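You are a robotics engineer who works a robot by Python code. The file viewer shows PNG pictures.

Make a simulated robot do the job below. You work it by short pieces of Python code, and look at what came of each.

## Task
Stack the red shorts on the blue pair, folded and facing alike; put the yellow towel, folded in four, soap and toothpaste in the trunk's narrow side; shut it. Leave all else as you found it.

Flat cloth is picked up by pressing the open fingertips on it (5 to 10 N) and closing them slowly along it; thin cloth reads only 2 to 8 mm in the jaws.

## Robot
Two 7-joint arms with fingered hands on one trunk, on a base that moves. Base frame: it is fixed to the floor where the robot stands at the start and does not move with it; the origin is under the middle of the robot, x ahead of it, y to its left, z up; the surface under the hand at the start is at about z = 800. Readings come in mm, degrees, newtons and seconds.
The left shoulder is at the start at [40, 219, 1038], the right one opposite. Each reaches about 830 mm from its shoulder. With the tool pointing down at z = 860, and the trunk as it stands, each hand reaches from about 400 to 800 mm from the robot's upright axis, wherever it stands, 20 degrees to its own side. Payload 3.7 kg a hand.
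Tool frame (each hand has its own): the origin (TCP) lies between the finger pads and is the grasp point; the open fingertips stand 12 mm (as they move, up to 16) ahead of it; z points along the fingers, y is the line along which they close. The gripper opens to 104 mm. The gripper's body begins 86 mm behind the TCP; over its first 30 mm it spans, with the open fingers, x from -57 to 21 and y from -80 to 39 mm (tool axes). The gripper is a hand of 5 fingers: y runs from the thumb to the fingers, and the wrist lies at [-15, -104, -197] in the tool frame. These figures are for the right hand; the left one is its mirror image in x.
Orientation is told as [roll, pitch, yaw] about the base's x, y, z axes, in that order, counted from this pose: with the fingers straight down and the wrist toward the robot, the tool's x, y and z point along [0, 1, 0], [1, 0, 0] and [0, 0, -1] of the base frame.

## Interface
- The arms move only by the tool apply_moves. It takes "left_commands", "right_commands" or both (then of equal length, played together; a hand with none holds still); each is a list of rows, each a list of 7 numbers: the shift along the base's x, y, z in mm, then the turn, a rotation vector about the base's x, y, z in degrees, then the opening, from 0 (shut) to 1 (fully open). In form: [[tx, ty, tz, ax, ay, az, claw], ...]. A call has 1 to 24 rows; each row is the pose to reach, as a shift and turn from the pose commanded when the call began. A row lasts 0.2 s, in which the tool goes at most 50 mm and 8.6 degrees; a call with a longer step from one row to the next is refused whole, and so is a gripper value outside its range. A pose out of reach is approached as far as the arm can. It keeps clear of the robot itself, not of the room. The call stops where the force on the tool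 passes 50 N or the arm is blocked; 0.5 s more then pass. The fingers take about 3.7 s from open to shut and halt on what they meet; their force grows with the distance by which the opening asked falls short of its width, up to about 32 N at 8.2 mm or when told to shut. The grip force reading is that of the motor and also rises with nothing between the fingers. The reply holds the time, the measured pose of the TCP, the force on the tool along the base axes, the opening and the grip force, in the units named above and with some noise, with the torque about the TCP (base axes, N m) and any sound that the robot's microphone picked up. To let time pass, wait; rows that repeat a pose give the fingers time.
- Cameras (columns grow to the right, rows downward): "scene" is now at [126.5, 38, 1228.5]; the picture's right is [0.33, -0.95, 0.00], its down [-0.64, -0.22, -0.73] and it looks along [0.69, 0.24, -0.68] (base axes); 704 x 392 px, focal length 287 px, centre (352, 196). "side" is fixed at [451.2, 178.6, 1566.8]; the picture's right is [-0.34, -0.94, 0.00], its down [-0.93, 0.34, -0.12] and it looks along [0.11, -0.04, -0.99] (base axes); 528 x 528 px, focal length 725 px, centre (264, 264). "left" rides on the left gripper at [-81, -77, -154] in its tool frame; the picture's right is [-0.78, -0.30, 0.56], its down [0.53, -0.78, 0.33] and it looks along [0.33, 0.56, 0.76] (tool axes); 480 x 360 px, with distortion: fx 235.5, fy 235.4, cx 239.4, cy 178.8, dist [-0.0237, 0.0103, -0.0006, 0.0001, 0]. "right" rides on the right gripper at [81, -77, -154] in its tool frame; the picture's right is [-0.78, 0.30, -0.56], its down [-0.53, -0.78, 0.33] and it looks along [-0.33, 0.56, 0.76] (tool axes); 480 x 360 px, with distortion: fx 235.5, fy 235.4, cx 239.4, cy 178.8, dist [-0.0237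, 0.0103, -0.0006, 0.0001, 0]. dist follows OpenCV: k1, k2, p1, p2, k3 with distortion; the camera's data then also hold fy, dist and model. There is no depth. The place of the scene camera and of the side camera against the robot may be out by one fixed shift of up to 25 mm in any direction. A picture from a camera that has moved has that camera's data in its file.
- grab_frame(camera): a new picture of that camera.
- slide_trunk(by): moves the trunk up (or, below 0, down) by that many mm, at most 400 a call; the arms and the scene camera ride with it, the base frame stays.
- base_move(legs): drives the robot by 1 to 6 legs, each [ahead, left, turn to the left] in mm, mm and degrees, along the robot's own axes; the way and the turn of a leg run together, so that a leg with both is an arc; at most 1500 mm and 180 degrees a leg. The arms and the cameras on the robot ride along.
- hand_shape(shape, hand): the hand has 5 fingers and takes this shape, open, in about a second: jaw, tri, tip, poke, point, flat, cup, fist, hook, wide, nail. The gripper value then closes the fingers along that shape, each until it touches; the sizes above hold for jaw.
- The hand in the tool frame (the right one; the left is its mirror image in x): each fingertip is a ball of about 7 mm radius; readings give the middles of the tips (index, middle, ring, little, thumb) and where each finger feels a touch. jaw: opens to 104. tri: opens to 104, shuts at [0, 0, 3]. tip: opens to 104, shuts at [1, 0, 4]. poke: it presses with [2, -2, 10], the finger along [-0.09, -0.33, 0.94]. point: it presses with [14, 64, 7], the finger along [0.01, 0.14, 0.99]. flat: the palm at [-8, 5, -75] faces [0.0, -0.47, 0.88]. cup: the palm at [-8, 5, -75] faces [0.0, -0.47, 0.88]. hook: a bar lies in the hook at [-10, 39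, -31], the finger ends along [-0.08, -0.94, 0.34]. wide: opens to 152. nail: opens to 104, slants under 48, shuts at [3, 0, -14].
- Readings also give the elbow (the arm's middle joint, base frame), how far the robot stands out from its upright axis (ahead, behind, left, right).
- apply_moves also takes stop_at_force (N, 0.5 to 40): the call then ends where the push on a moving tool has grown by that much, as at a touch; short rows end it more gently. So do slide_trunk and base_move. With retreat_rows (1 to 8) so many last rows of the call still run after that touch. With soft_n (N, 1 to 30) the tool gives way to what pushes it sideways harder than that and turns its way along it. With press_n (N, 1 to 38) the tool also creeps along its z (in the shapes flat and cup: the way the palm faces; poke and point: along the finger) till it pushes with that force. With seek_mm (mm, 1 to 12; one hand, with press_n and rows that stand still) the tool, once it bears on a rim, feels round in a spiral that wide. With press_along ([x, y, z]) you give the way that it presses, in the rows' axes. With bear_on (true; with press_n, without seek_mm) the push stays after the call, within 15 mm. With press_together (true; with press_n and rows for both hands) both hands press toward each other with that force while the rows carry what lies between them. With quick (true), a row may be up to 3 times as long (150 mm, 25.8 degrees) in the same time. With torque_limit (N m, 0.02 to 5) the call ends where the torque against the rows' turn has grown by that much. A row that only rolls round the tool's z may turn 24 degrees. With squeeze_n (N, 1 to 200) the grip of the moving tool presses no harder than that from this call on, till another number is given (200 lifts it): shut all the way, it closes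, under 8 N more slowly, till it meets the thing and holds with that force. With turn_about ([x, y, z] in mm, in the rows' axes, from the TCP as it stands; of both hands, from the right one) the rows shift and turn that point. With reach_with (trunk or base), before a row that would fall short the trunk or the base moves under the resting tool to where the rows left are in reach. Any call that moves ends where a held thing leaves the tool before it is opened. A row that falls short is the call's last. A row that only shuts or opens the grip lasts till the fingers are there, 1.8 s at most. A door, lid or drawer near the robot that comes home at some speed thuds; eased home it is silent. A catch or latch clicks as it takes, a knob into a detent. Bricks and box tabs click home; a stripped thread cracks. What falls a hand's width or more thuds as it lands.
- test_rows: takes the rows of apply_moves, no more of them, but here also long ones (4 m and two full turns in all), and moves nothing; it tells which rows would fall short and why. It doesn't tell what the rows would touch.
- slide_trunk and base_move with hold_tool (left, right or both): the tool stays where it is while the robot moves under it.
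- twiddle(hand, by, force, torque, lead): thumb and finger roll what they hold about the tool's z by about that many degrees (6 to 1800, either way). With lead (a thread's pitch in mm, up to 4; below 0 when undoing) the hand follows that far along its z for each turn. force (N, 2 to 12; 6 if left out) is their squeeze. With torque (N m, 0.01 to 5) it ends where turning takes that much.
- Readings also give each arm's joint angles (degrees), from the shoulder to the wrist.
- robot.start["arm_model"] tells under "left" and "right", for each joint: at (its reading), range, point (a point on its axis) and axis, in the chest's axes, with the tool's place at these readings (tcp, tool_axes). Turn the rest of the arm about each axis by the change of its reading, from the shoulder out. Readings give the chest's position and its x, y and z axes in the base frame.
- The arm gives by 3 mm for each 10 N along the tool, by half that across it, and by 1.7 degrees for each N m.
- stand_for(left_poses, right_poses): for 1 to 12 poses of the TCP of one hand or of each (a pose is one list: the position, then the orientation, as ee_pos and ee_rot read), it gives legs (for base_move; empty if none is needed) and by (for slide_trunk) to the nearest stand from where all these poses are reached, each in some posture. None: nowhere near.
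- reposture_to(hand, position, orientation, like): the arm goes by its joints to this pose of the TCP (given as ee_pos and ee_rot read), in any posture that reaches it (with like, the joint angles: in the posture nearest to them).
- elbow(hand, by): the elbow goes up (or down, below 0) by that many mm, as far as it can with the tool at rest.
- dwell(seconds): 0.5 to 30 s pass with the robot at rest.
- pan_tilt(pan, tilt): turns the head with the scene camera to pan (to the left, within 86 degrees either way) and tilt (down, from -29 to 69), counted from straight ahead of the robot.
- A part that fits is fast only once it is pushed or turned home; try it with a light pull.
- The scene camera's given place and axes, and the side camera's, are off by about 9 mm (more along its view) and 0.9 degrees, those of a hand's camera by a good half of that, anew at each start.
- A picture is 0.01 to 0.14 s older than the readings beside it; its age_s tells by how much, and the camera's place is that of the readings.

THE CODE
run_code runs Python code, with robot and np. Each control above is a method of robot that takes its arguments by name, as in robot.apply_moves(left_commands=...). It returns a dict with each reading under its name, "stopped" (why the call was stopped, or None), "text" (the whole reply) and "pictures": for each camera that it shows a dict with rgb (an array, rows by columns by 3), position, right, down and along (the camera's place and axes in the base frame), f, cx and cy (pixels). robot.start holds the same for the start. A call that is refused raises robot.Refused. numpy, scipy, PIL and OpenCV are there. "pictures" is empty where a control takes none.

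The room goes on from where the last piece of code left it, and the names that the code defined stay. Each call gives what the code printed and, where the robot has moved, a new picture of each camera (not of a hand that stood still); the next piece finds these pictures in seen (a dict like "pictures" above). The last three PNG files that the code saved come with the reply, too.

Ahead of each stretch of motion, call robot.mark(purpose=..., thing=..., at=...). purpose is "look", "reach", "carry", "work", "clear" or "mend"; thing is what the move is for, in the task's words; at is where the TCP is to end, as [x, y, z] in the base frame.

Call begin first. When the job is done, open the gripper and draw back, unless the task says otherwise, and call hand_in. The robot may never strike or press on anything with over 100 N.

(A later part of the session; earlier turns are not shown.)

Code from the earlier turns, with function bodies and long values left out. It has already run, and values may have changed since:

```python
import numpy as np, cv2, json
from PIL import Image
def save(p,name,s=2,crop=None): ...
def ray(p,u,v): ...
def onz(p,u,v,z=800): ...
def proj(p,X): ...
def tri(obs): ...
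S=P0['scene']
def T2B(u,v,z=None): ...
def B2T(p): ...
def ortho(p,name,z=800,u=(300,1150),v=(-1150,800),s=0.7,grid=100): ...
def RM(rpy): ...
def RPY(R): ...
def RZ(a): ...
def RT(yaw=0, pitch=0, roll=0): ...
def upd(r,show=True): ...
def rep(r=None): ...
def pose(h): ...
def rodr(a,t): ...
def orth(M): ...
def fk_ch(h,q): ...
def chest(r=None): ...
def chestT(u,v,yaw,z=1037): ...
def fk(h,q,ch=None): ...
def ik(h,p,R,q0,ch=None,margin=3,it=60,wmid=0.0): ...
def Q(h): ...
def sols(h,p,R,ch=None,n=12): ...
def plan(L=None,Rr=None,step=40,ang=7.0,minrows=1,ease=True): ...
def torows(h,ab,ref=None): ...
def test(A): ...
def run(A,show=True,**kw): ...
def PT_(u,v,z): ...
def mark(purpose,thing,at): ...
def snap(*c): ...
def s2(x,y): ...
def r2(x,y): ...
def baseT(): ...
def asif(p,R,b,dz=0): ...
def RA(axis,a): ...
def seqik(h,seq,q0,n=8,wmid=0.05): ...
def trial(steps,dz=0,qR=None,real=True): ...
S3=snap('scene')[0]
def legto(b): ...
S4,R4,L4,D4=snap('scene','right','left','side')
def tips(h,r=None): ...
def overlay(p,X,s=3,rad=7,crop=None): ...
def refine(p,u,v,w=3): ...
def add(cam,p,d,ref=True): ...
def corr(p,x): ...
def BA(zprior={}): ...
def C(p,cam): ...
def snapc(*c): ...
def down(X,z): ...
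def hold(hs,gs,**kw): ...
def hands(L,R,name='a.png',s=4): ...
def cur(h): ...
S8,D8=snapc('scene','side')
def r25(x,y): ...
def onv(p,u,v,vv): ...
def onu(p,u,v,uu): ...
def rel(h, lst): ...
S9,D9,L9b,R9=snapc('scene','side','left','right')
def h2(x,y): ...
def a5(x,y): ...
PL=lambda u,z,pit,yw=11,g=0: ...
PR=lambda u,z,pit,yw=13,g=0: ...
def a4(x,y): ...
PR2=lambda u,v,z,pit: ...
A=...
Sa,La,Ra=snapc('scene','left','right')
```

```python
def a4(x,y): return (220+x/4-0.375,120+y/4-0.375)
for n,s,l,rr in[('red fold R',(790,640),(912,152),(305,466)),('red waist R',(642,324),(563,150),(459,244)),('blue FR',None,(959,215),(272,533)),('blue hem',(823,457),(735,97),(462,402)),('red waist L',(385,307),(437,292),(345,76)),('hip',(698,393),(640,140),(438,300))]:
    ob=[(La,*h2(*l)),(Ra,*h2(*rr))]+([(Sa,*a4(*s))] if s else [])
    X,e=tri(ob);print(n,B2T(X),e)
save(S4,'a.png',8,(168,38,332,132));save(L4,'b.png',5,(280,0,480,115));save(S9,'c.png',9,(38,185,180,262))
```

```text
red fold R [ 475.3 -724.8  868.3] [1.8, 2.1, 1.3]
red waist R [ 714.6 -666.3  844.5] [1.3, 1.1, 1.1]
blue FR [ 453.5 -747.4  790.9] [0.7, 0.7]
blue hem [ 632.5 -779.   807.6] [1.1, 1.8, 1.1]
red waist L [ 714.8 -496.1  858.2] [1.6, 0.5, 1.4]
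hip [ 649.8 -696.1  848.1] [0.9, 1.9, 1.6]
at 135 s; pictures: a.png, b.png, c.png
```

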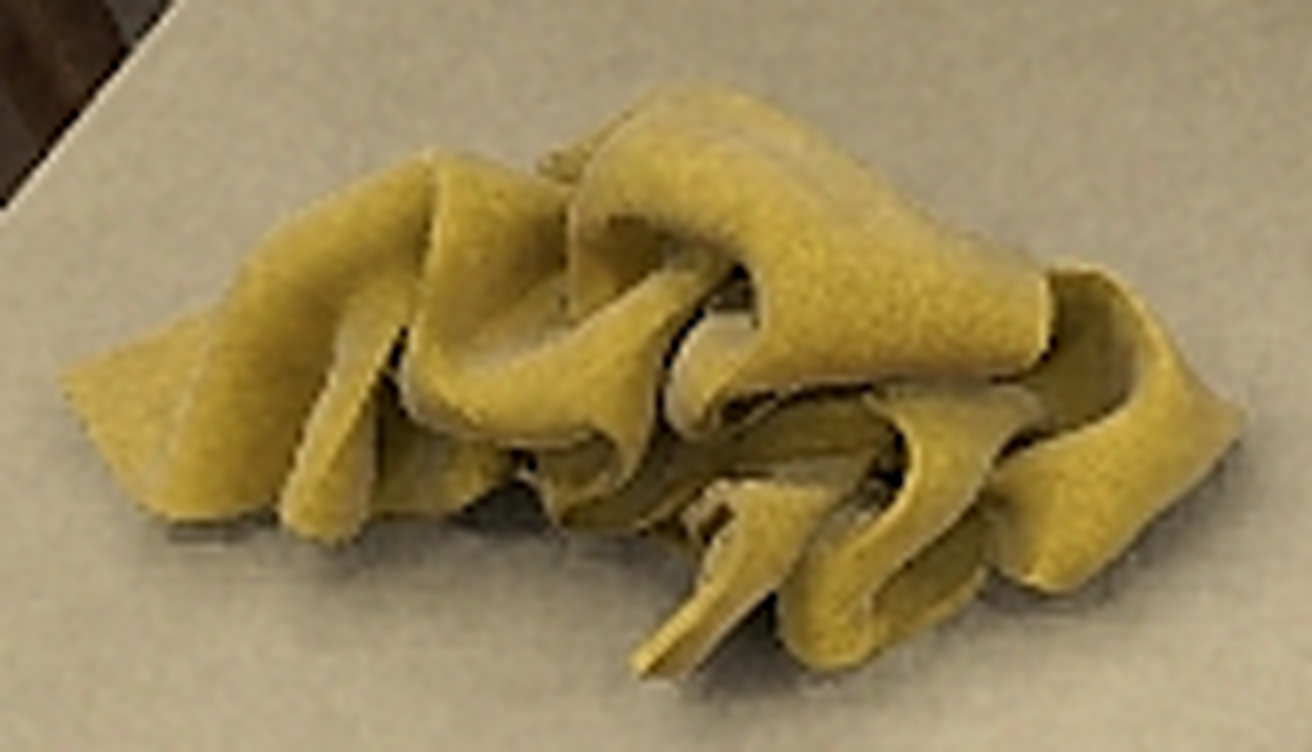

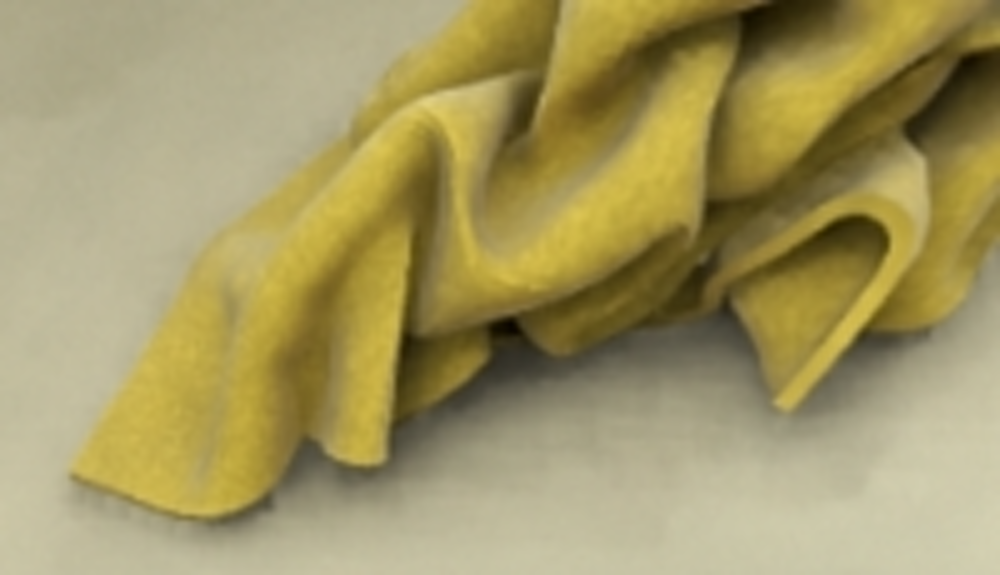

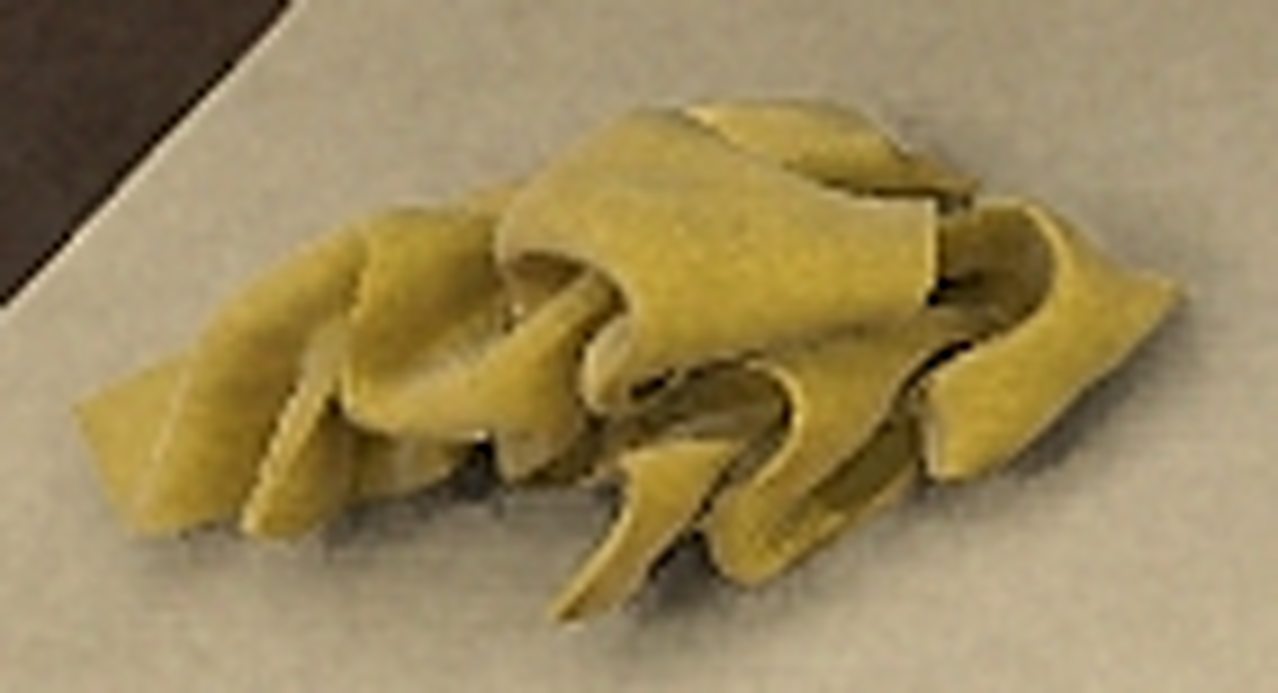

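```python
mark('work','red shorts',PT_(497,-698,850))
A=plan([(PT_(503,-522,910),RA('v',3)@RT(-18),0.4),(PT_(500,-524,875),RA('v',3)@RT(-18),0.4),(PT_(493,-524,856),RA('v',3)@RT(-18),0.4)],
       [(PT_(505,-698,915),RA('v',3)@RT(18),0.4),(PT_(502,-698,880),RA('v',3)@RT(18),0.4),(PT_(493,-698,856),RA('v',3)@RT(18),0.4)],step=22)
if test(A):
    r=run(A)
    r=hold(['left','right'],[0.4]*7,press_n=5);rep()
    mark('clear','red shorts',PT_(500,-750,1000))
    A=plan([(PT_(492,-524,900),RA('v',2)@RT(-18),0.4),(PT_(500,-470,1000),RT(-20),0.5)],[(PT_(492,-698,900),RA('v',2)@RT(18),0.4),(PT_(500,-750,1000),RT(20),0.5)],step=28)
    r=run(A)
Sa,La,Ra=snapc('scene','left','right')
save(Sa,'a.png',4,(220,120,500,370));save(La,'b.png',2);save(Ra,'c.png',2)
```

```text
9 rows: every row is in reach
t 137.2 stopped None base [236.5, -547.6, 16.7] chestz 1227.0
  left T [ 492.6 -524.1  856.4] rpyT [ -0.8   2.8 -18. ] F_T [-0.  -0.5  0.2] w 42.3 gf 0.0 q [  69.   37. -100.  116.   31.  -65.   77.] elb [ 355. -198. 1131.]
  right T [ 492.4 -698.1  855.8] rpyT [ 1.   2.5 18.1] F_T [-0.3 -0.5  0.5] w 42.0 gf 0.1 q [  83.   40. -117.  118.   30.  -55.   86.] elb [  357. -1004.  1187.]
t 139.2 stopped None base [236.5, -547.6, 16.7] chestz 1227.0
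  left T [ 492.5 -523.6  843.8] rpyT [ -0.8   2.8 -18. ] F_T [0.  0.  2.5] w 42.3 gf 0.1 q [  68.   37. -101.  115.   29.  -64.   77.] elb [ 352. -199. 1124.]
  right T [ 491.6 -698.1  844.1] rpyT [ 1.   2.5 18.1] F_T [-0.1 -0.6  2.4] w 42.0 gf 0.1 q [  81.   40. -117.  117.   28.  -55.   86.] elb [  357. -1003.  1179.]
t 141.3 stopped None base [236.5, -547.7, 16.7] chestz 1228.0
  left T [ 499.2 -470.3  999.4] rpyT [ -0.2   0.2 -19.7] F_T [0. 0. 0.] w 51.6 gf 0.0 q [ 85.  52. -91. 129.  52. -70.  64.] elb [ 322. -139. 1210.]
  right T [ 500.3 -749.9  998.9] rpyT [ 0.2  0.4 20. ] F_T [ 0.1 -0.7 -0.7] w 51.6 gf 0.1 q [ 104.   56. -113.  129.   55.  -57.   66.] elb [  298. -1063.  1268.]
at 141 s; pictures: scene, right, left, side, a.png, b.png, c.png
```

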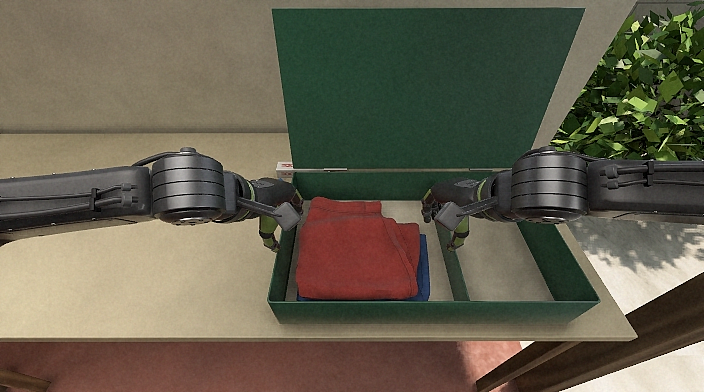

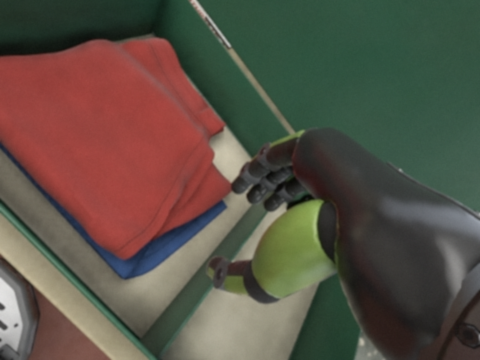

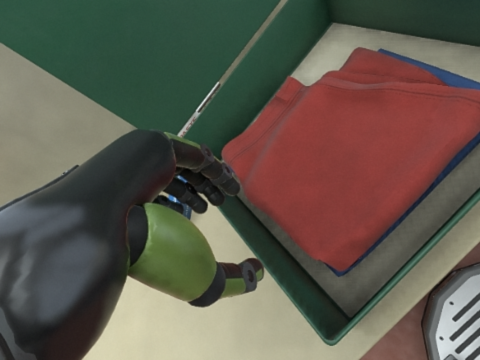

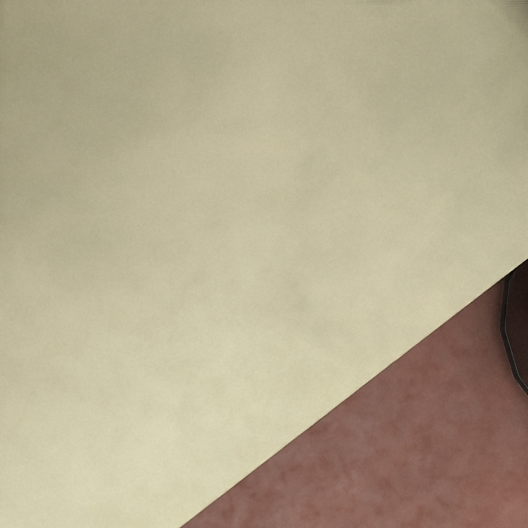

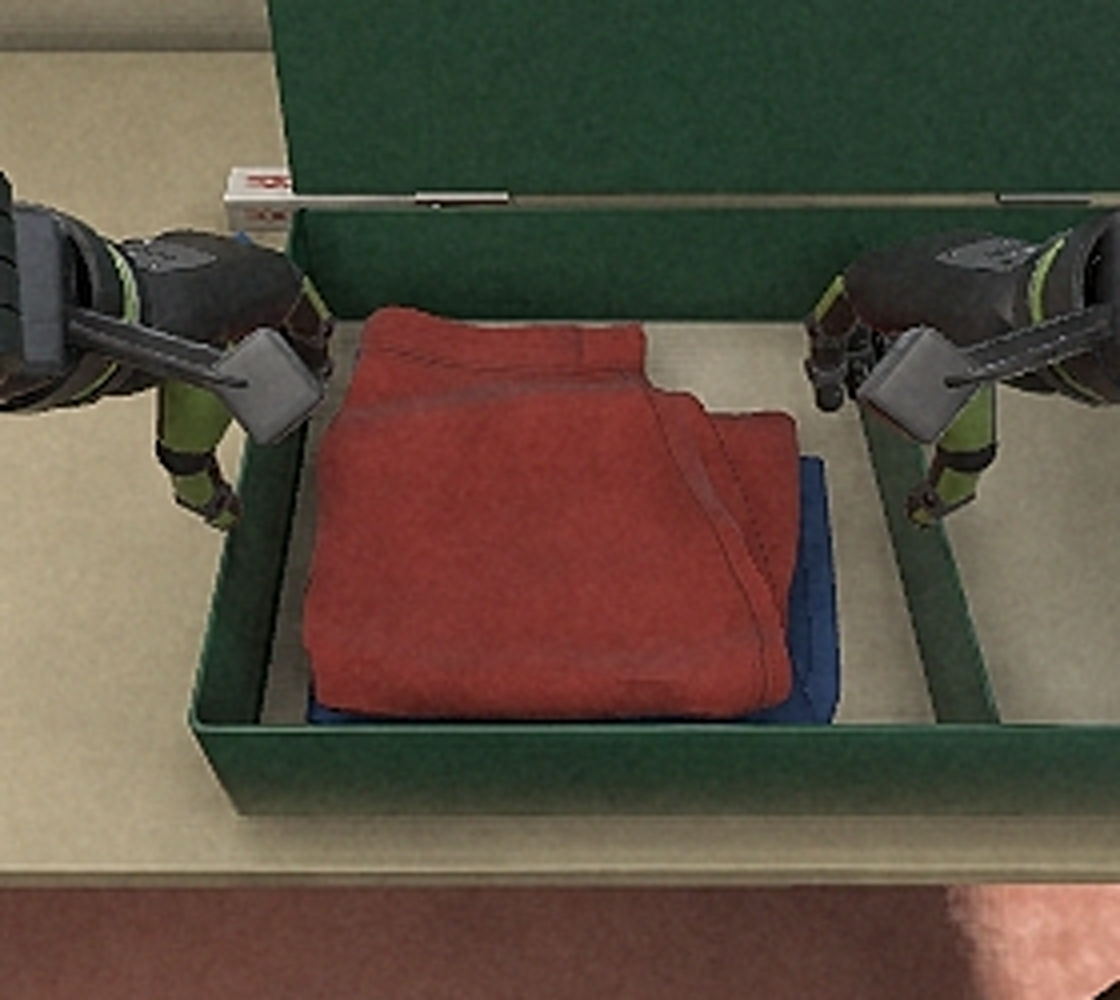

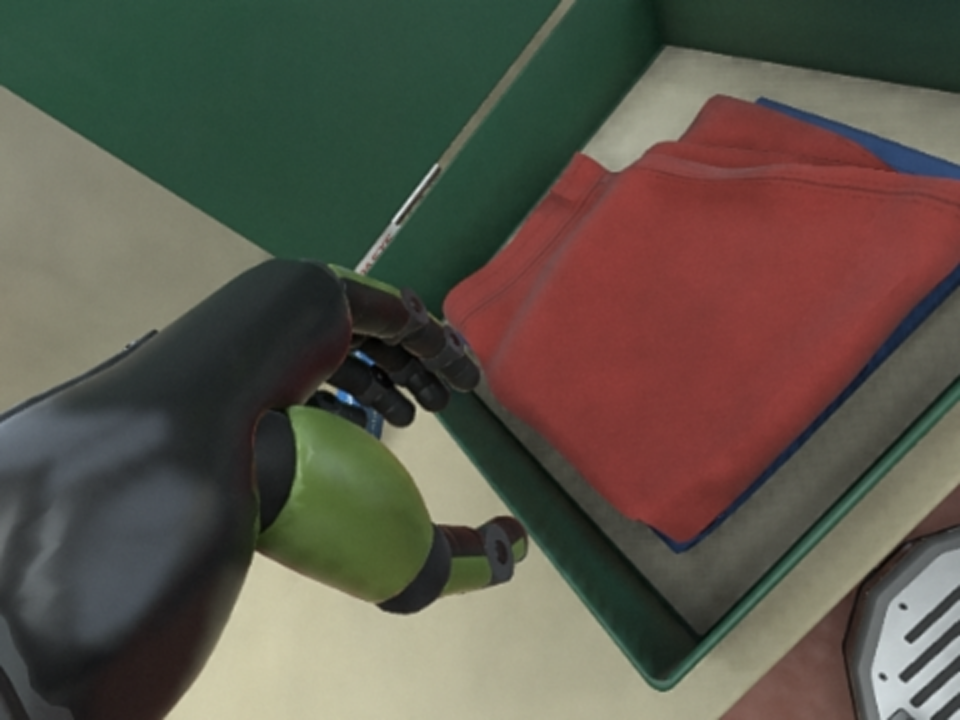

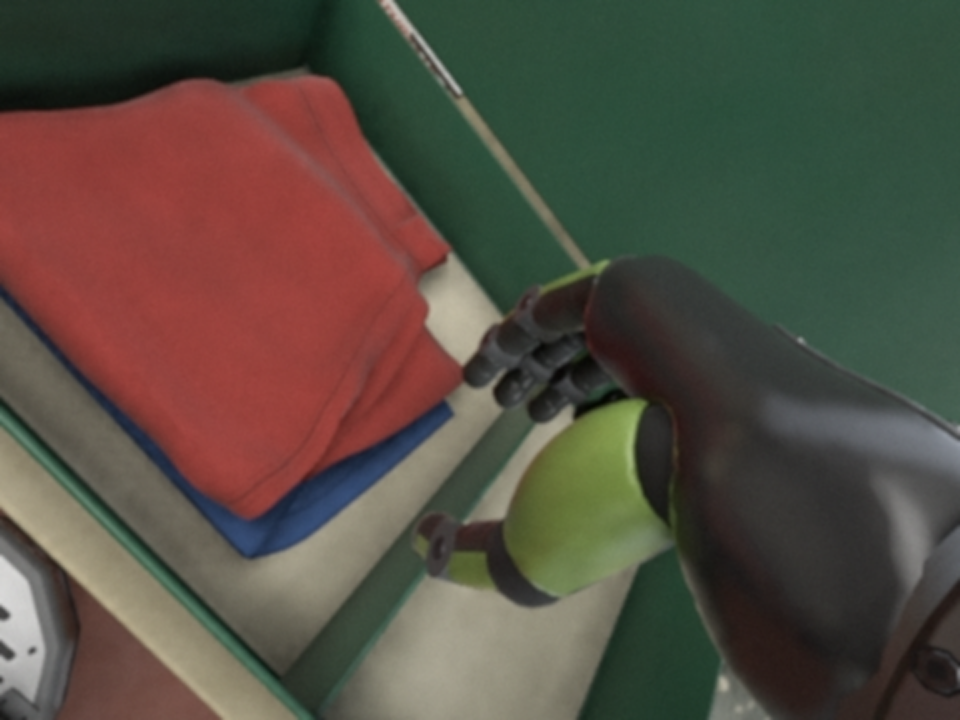

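```python
S4c=C(S4,'scene');L4c=C(L4,'left');Sc=C(S,'scene')
print('post foot',[B2T(onz(S4c,u,v,0)).round() for u,v in[(212,283),(217,270)]],[B2T(onz(L4c,u,v,0)).round() for u,v in[(327,262),(326,243)]],[B2T(onz(C(S3,'scene'),u,v,0)).round() for u,v in[(125,380)]])
def p8(x,y): return (168+x/8-0.44,38+y/8-0.44)
def p5(x,y): return (280+x/5-0.4,y/5-0.4)
def p9(x,y): return (38+x/9-0.44,185+y/9-0.44)
print(S9['position'],B2T(S9['position']))
for n,ob in dict(A=[(S4c,*p8(60,378)),(L4c,*p5(70,475)),(S9,*p9(73,405))],B=[(S4c,*p8(637,672)),(L4c,*p5(783,408)),(S9,*p9(556,620))],C=[(S4c,*p8(1245,410)),(S9,*p9(1182,285)),(S8,144,92.5)],
    Barch=[(S4c,*p8(722,483)),(L4c,*p5(890,205)),(S9,*p9(625,455))],top=[(S4c,*p8(690,90)),(S9,*p9(660,108))]).items():
    X,e=tri(ob);print(n,B2T(X),e)
print('D',B2T(onz(S9,*p9(975,188),805)))
save(L4,'a.png',2);save(S4,'b.png',3,(0,0,330,300))
```

```text
post foot [array([404., 840.,   0.]), array([458., 843.,  -0.])] [array([397., 851.,   0.]), array([480., 848.,   0.])] [array([437., 672.,   0.])]
[ 230.2  -66.  1403.6] [ 201.  -130.1 1403.6]
A [652.7 681.7 796.2] [1.0, 0.5, 0.8]
B [572.8 482.8 808.6] [0.3, 0.8, 0.6]
C [690.3 368.7 805.5] [0.6, 0.2, 0.7]
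Barch [599.1 460.2 843.1] [0.9, 1.8, 0.7]
top [713.6 508.6 858.5] [0.6, 0.5]
D [729.2 451.5 805. ]
at 141 s; pictures: a.png, b.png
```

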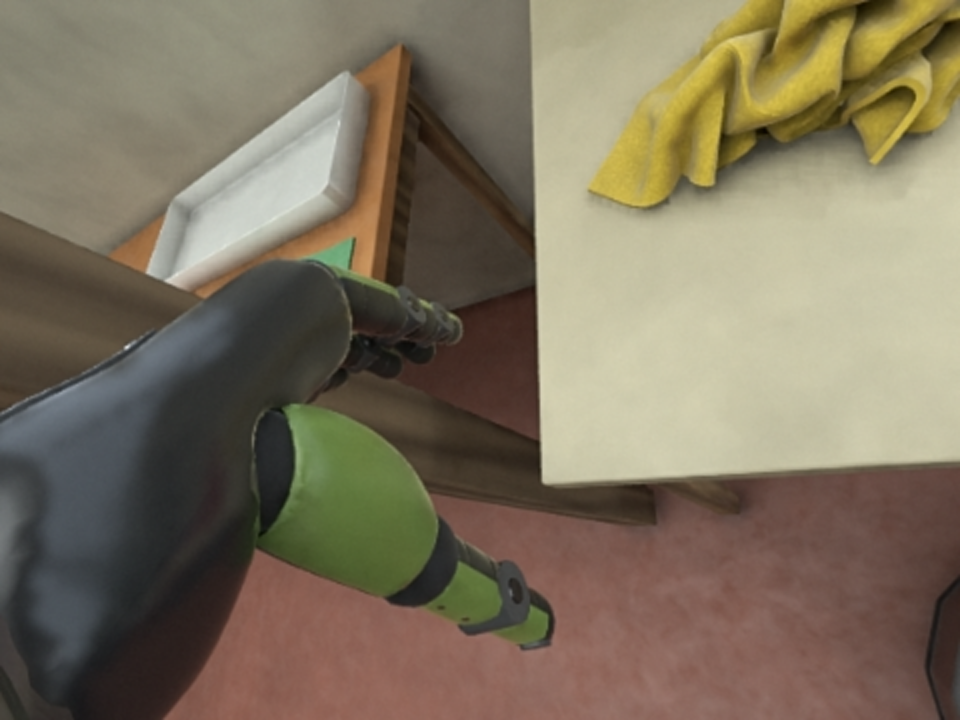

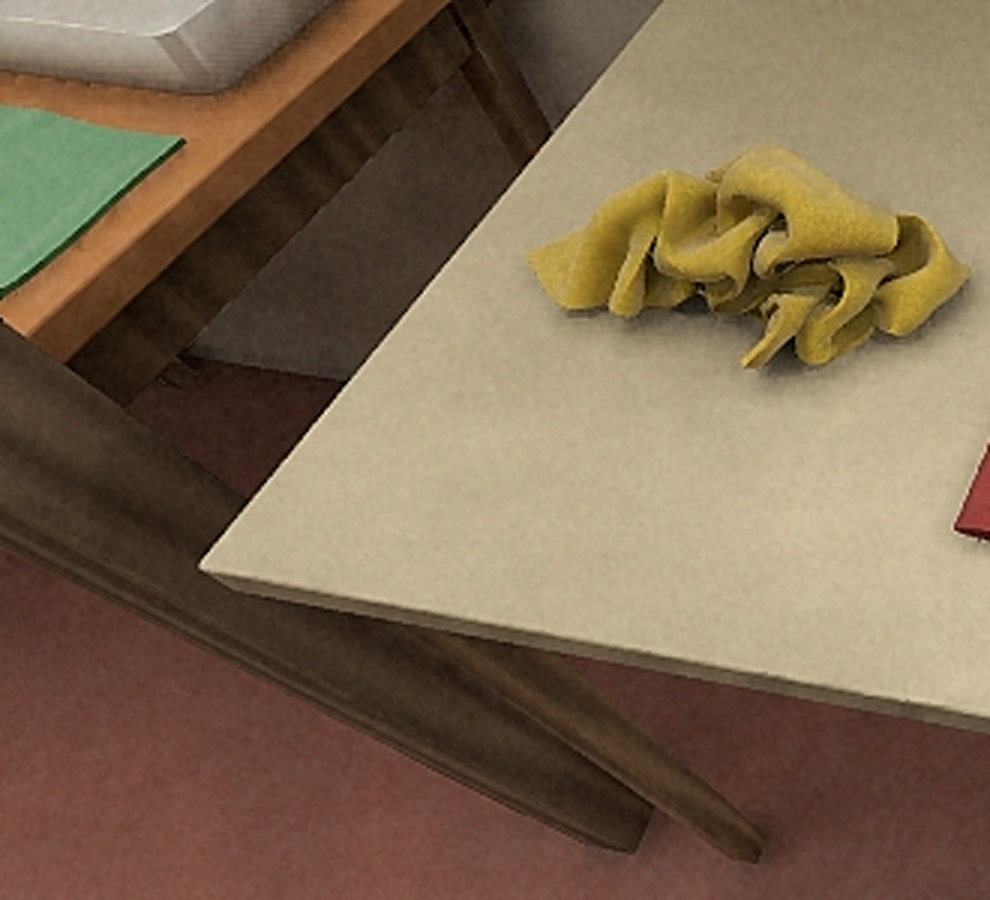

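```python
mark('reach','yellow towel',PT_(523,363,1000))
r=upd(robot.base_move(legs=[legto((90,245,0))]));print(baseT())
Sb,Lb,Rb,Db=snapc('scene','left','right','side')
save(Sb,'a.png',2);save(Lb,'b.png',2);save(Rb,'c.png',2)
```

```text
t 146.4 stopped None base [13.8, 251.3, 17.8] chestz 1228.0
  left T [515.8 366.1 999.1] rpyT [ -0.2   0.2 -18.9] F_T [-0.3 -0.   0.1] w 51.6 gf 0.0 q [ 85.  51. -91. 129.  52. -70.  65.] elb [ 335.  695. 1210.]
  right T [519.9  86.6 998.9] rpyT [ 0.1  0.4 20.7] F_T [-0.1 -0.6 -0.1] w 51.6 gf 0.1 q [ 104.   55. -113.  129.   55.  -57.   66.] elb [ 322. -230. 1268.]
(np.float64(86.25748871123582), np.float64(236.43556340202088), np.float64(0.9000000000000021))
at 146 s; pictures: scene, right, left, side, a.png, b.png, c.png
```

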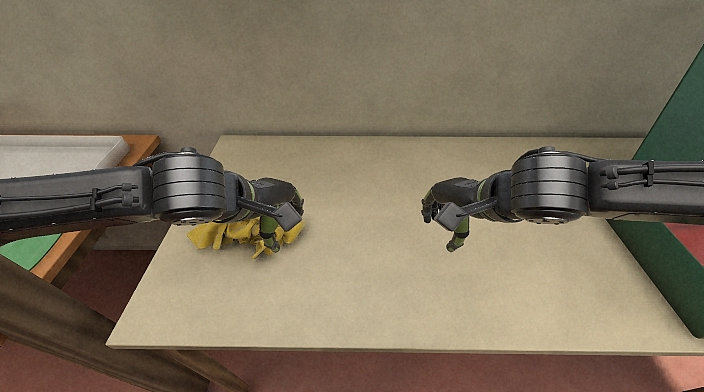

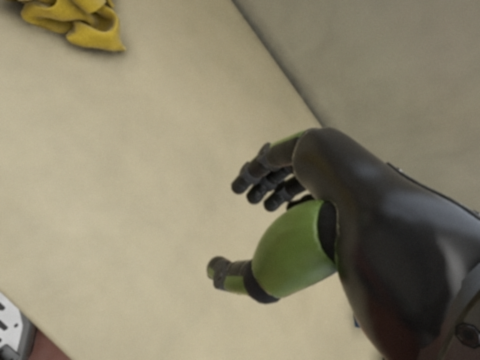

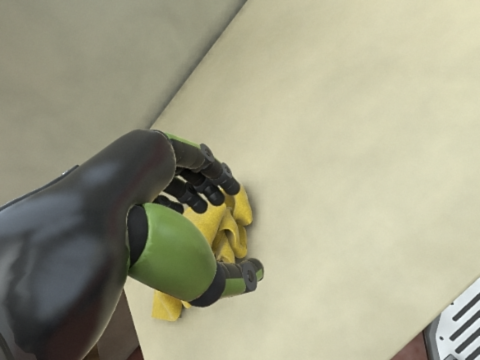

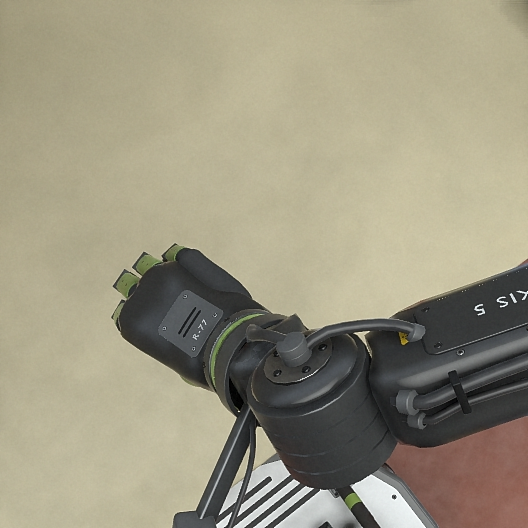

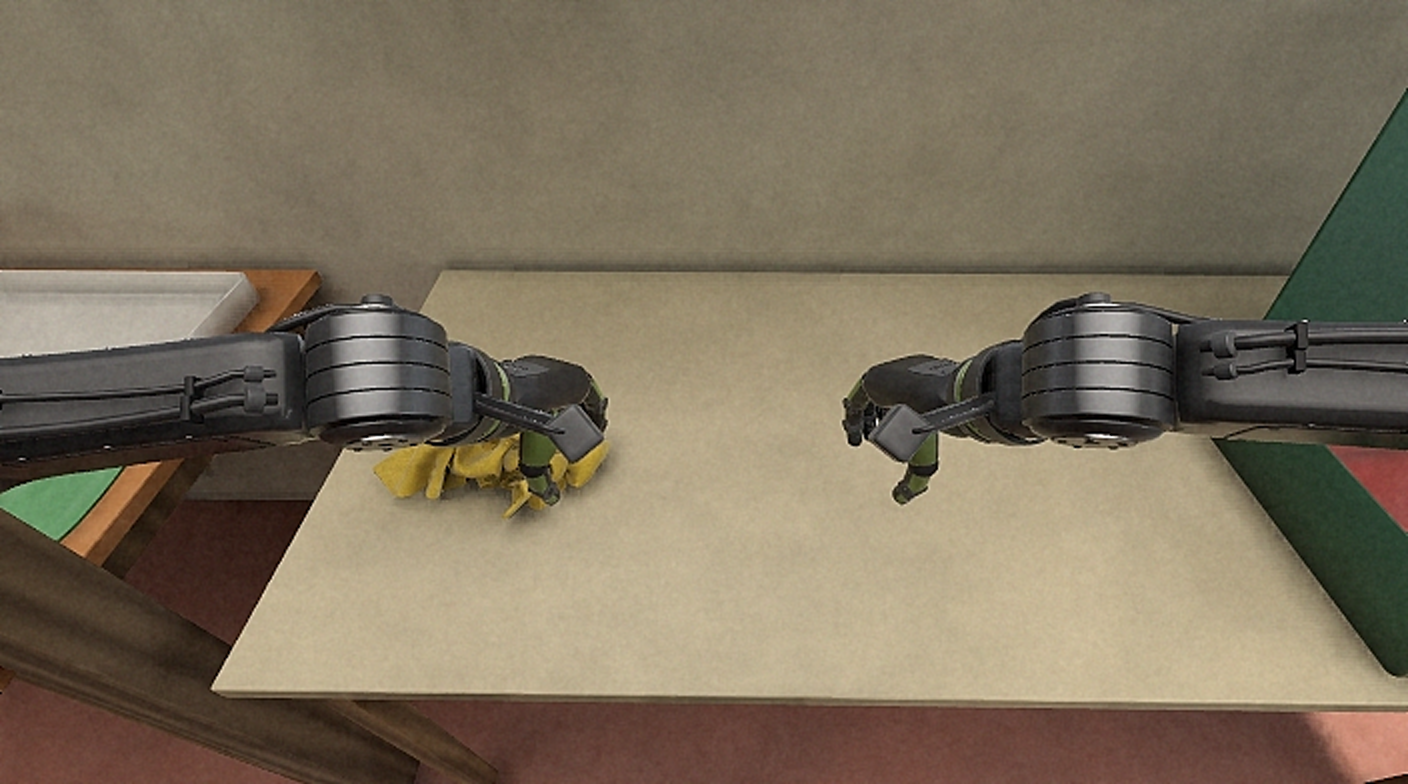

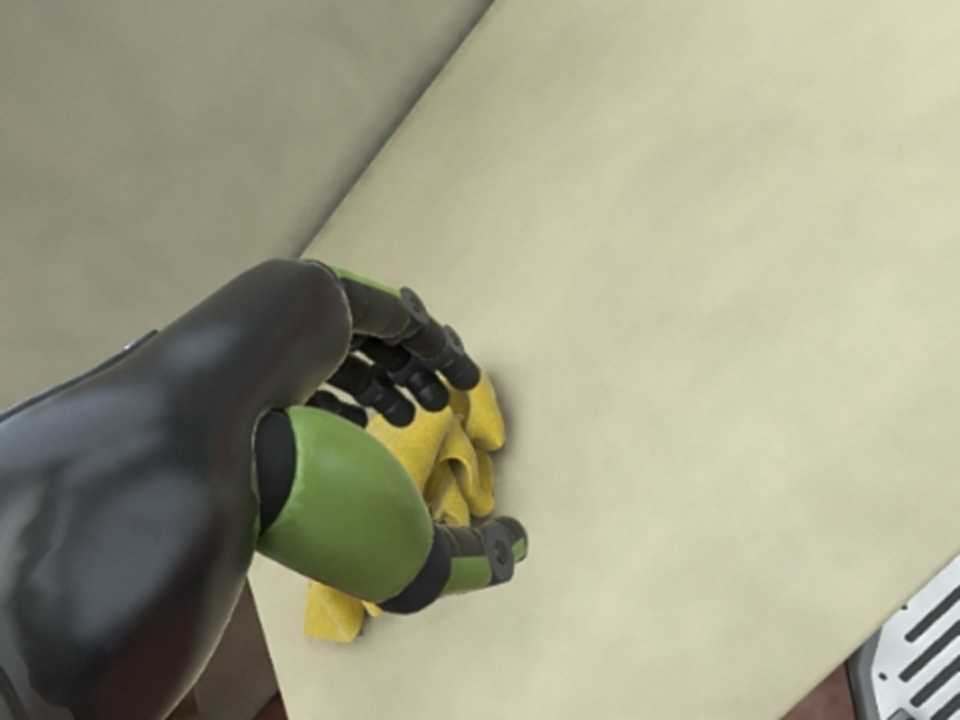

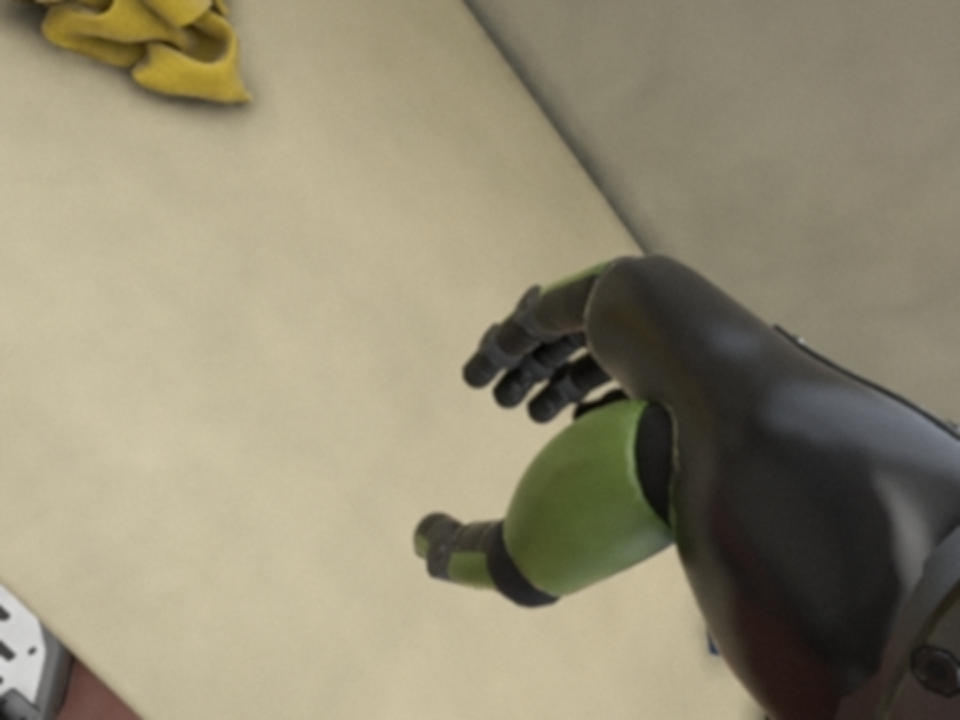

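```python
def elbpath(A,h,wmid=0.0):
    q=Q(h);E=[]
    for p,R,g in A[h]:
        q,ep,er=ik(h,p,R,q,wmid=wmid);P=fk(h,q)[2];E.append(np.r_[B2T(P[3]),B2T(P[5]),ep])
    return np.array(E).round(0),q.round(0)
A=plan([(PT_(620,500,1020),RT(-35),0.4),(PT_(640,655,1030),RT(-53),0.35)],[(PT_(550,280,1020),RT(35),0.4),(PT_(580,468,1030),RT(50),0.3)])
test(A)
for h in A:
    E,q=elbpath(A,h);print(h,q);print(E[::2])
Image.fromarray(overlay(Sb,np.array([PT_(653,682,800),PT_(573,483,809),PT_(690,369,805)]),6,rad=4,crop=(170,200,320,270))).save('a.png')
```

```text
11 rows: every row is in reach
left [ 85.  60. -82.  60. 117. -71. -59.]
[[ 327.  700. 1213.  438.  429. 1199.    0.]
 [ 308.  716. 1221.  494.  489. 1208.    0.]
 [ 296.  724. 1224.  535.  553. 1216.    0.]
 [ 288.  728. 1222.  562.  622. 1221.    0.]
 [ 290.  727. 1219.  582.  692. 1225.    0.]
 [ 297.  723. 1218.  589.  747. 1227.    0.]]
right [  97.  -11. -100.   65.   81.  -50.   34.]
[[ 341. -217. 1271.  433.   53. 1199.    0.]
 [ 390. -158. 1281.  450.  120. 1208.    0.]
 [ 422.  -93. 1285.  468.  188. 1216.    0.]
 [ 440.  -26. 1284.  487.  256. 1221.    0.]
 [ 443.   44. 1275.  508.  326. 1225.    0.]
 [ 435.  101. 1261.  524.  378. 1227.    0.]]
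at 146 s; pictures: scene, side, a.png
```

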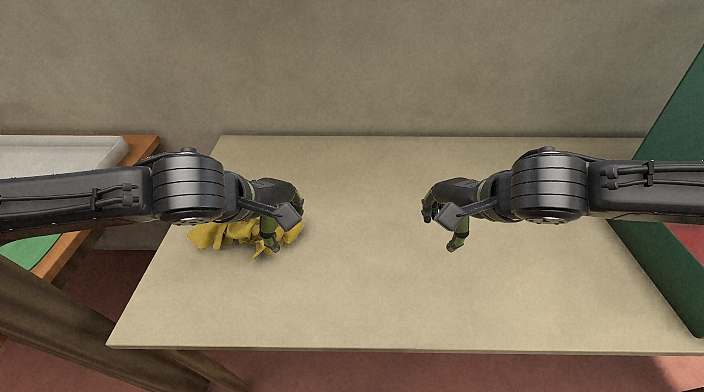

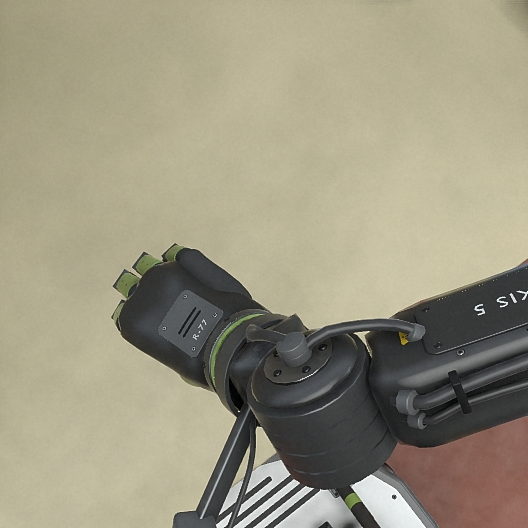

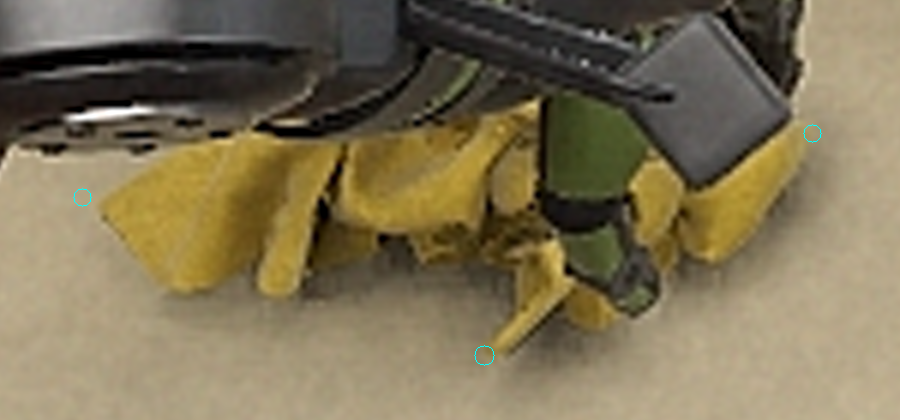

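```python
mark('reach','yellow towel',PT_(640,652,895))
A=plan([(PT_(620,500,1020),RT(-32),0.4),(PT_(640,652,1025),RT(-48),0.35)],[(PT_(550,280,1020),RT(35),0.4),(PT_(578,466,1025),RT(50),0.3)])
r=run(A)
if not r['stopped']: r=upd(robot.slide_trunk(by=-130))
Sb,Lb,Rb=snapc('scene','left','right')
save(Sb,'a.png',4,(100,100,350,280));save(Lb,'b.png',2.5);save(Rb,'c.png',2.5)
```

```text
t 149.8 stopped None base [13.8, 251.4, 17.8] chestz 1229.4
  left T [ 640.3  653.1 1024.3] rpyT [  0.2  -0.1 -48. ] F_T [-0.6 -0.3  0.1] w 36.9 gf 0.1 q [ 83.  62. -80.  66. 113. -67. -50.] elb [ 284.  731. 1214.]
  right T [ 578.1  466.1 1024.6] rpyT [ 0.1  0.1 49.9] F_T [-0.3 -0.5  0.1] w 32.4 gf 0.0 q [ 90.  -9. -92.  68.  71. -56.  34.] elb [ 437.   92. 1232.]
t 152.0 stopped None base [13.8, 251.4, 17.8] chestz 1097.6
  left T [640.  652.6 895.6] rpyT [  0.1  -0.1 -48. ] F_T [-0.7 -0.1  0. ] w 36.9 gf 0.0 q [ 84.  62. -81.  66. 114. -67. -51.] elb [ 286.  730. 1085.]
  right T [577.8 465.7 895.7] rpyT [ 0.1  0.  49.9] F_T [-0.3 -0.4 -0.4] w 32.4 gf 0.1 q [ 91.  -9. -92.  68.  72. -56.  34.] elb [ 438.   92. 1102.]
at 152 s; pictures: scene, right, left, side, a.png, b.png, c.png
```

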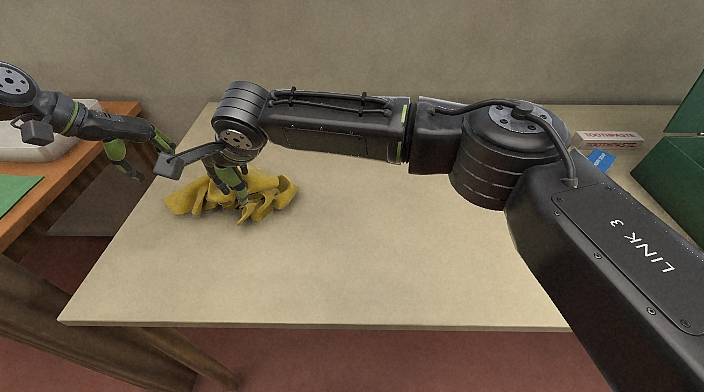

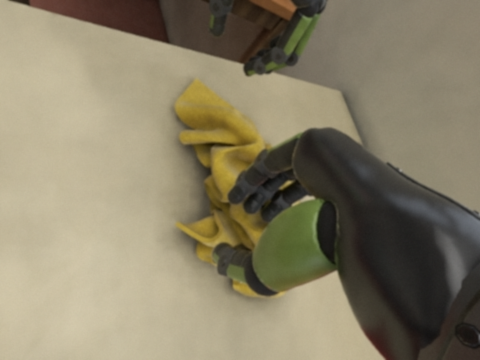

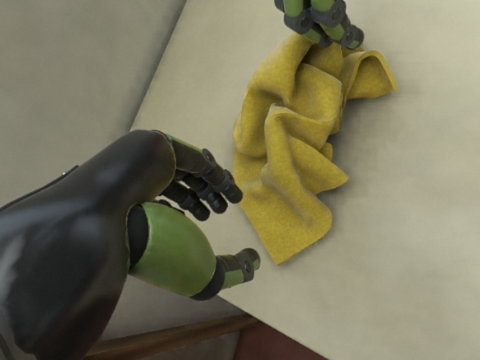

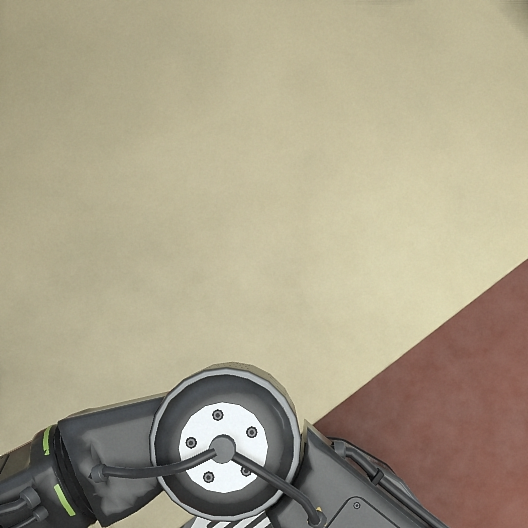

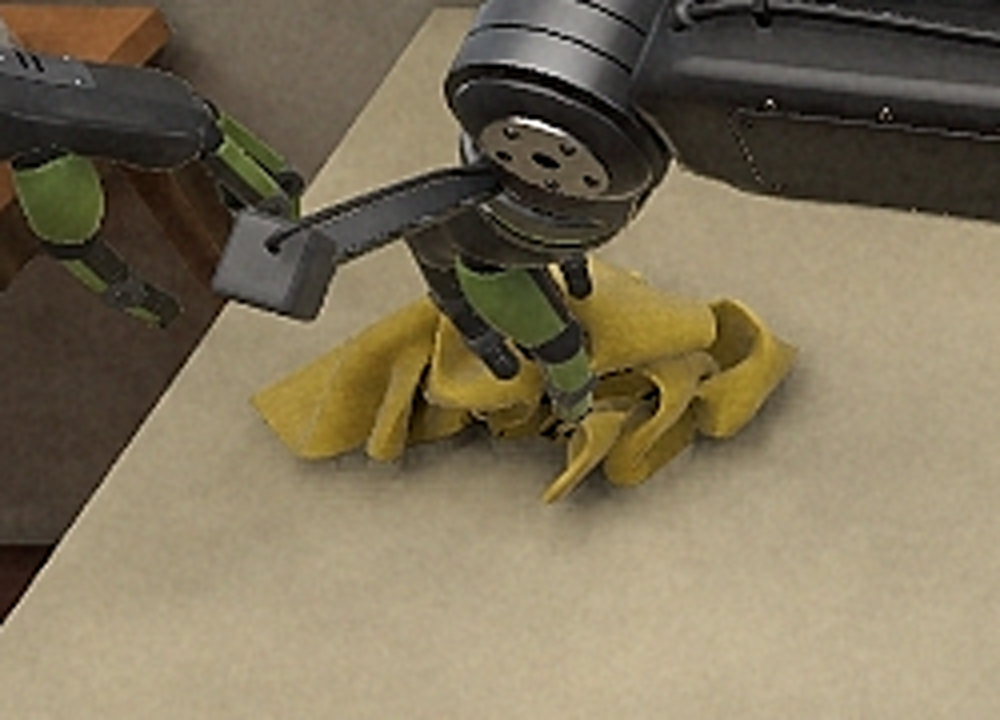

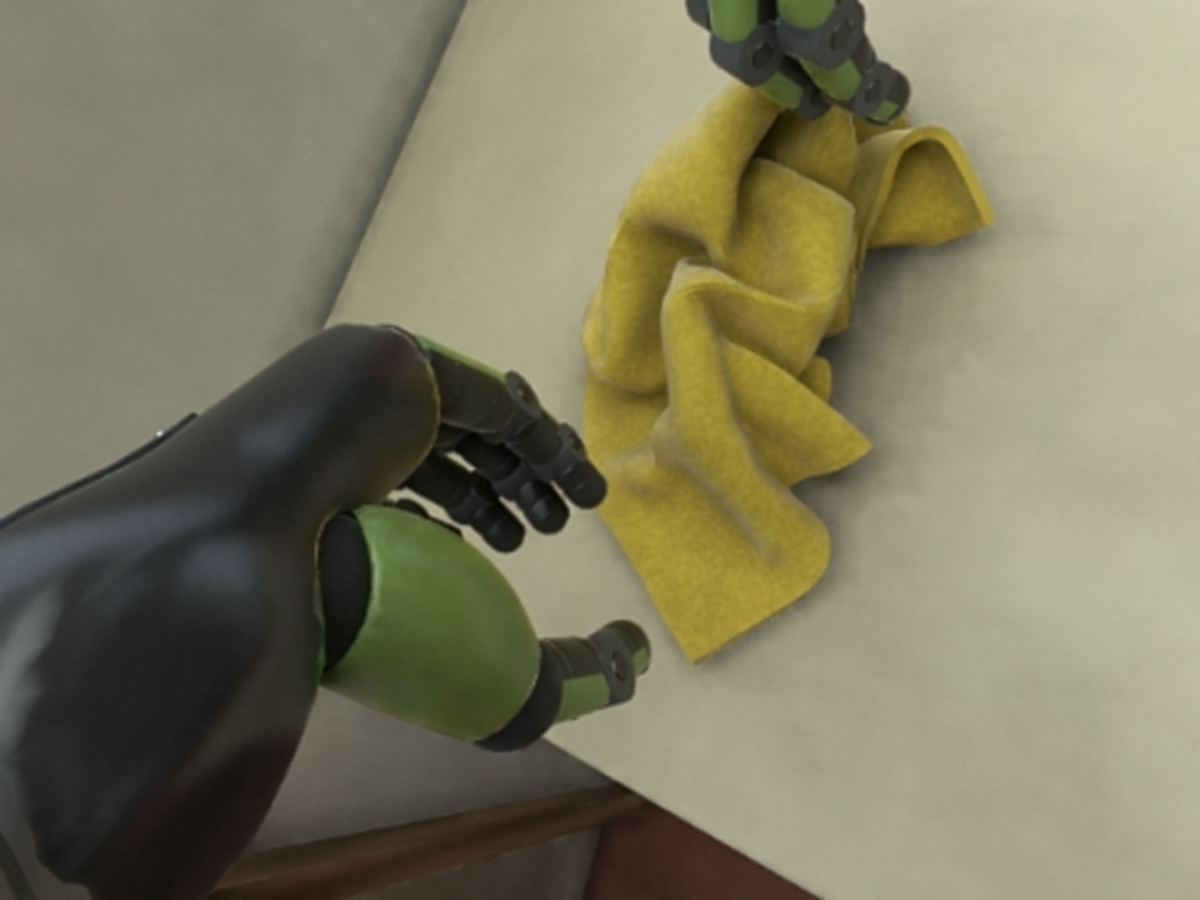

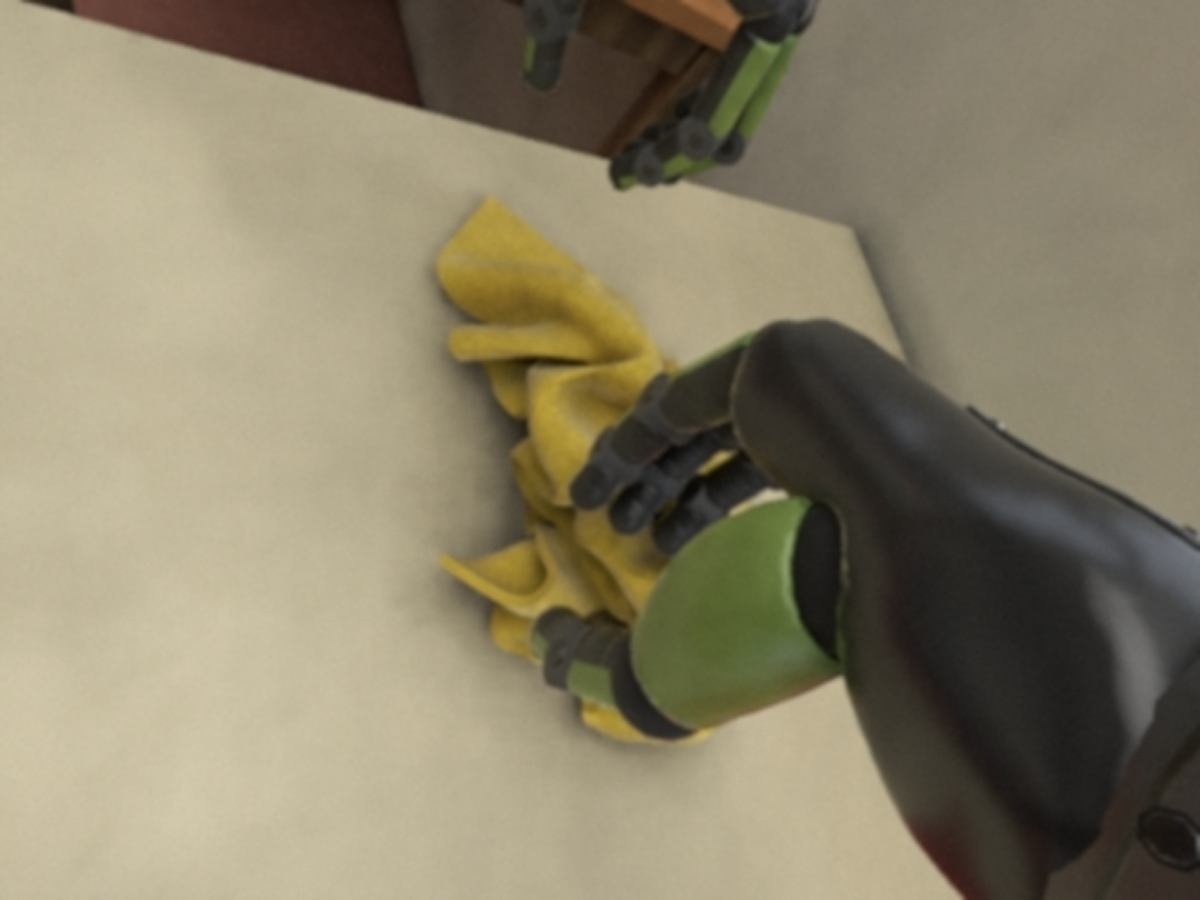

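```python
def b4(x,y): return (100+x/4-0.375,100+y/4-0.375)
for n,l,rr,s in[('A',(696,660),(491,198),(252,402)),('B',(992,224),(441,560),(547,499)),('arch',(930,130),(535,612),(590,425)),('fin2',(872,445),(452,345),(380,458)),('low',(925,245),(505,548),None),('ridge',(829,555),(437,265),(310,458))]:
    ob=[(Lb,*r25(*l)),(Rb,*r25(*rr))]+([(Sb,*b4(*s))] if s else [])
    X,e=tri(ob);print(n,B2T(X),e,'| on803 L',B2T(onz(Lb,*r25(*l),803)),'R',B2T(onz(Rb,*r25(*rr),803)))
ortho(Lb,'a.png',z=804,u=(530,760),v=(420,740),s=3.2,grid=20);ortho(Rb,'b.png',z=812,u=(520,750),v=(380,700),s=3.2,grid=20);save(Lb,'c.png',7,(310,20,420,130))
```

```text
A [643.7 675.1 802.1] [2.4, 3.1, 2.6] | on803 L [641.1 676.  803. ] R [645.3 679.8 803. ]
B [566.7 481.  814.8] [3.1, 4.3, 2.6] | on803 L [565.8 472.2 803. ] R [571.6 486.5 803. ]
arch [588.7 455.  843.1] [2.3, 2.8, 2.4] | on803 L [597.7 417.4 803. ] R [608.6 455.2 803. ]
fin2 [592.2 576.  815.3] [3.3, 3.1, 2.5] | on803 L [592.4 572.9 803. ] R [600.  586.5 803. ]
low [590.7 485.7 814.7] [4.5, 4.3] | on803 L [589.2 480.  803. ] R [601.8 485.7 803. ]
ridge [598.6 620.5 808.6] [1.5, 4.6, 3.3] | on803 L [598.8 620.2 803. ] R [602.3 631.1 803. ]
at 152 s; pictures: a.png, b.png, c.png
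```

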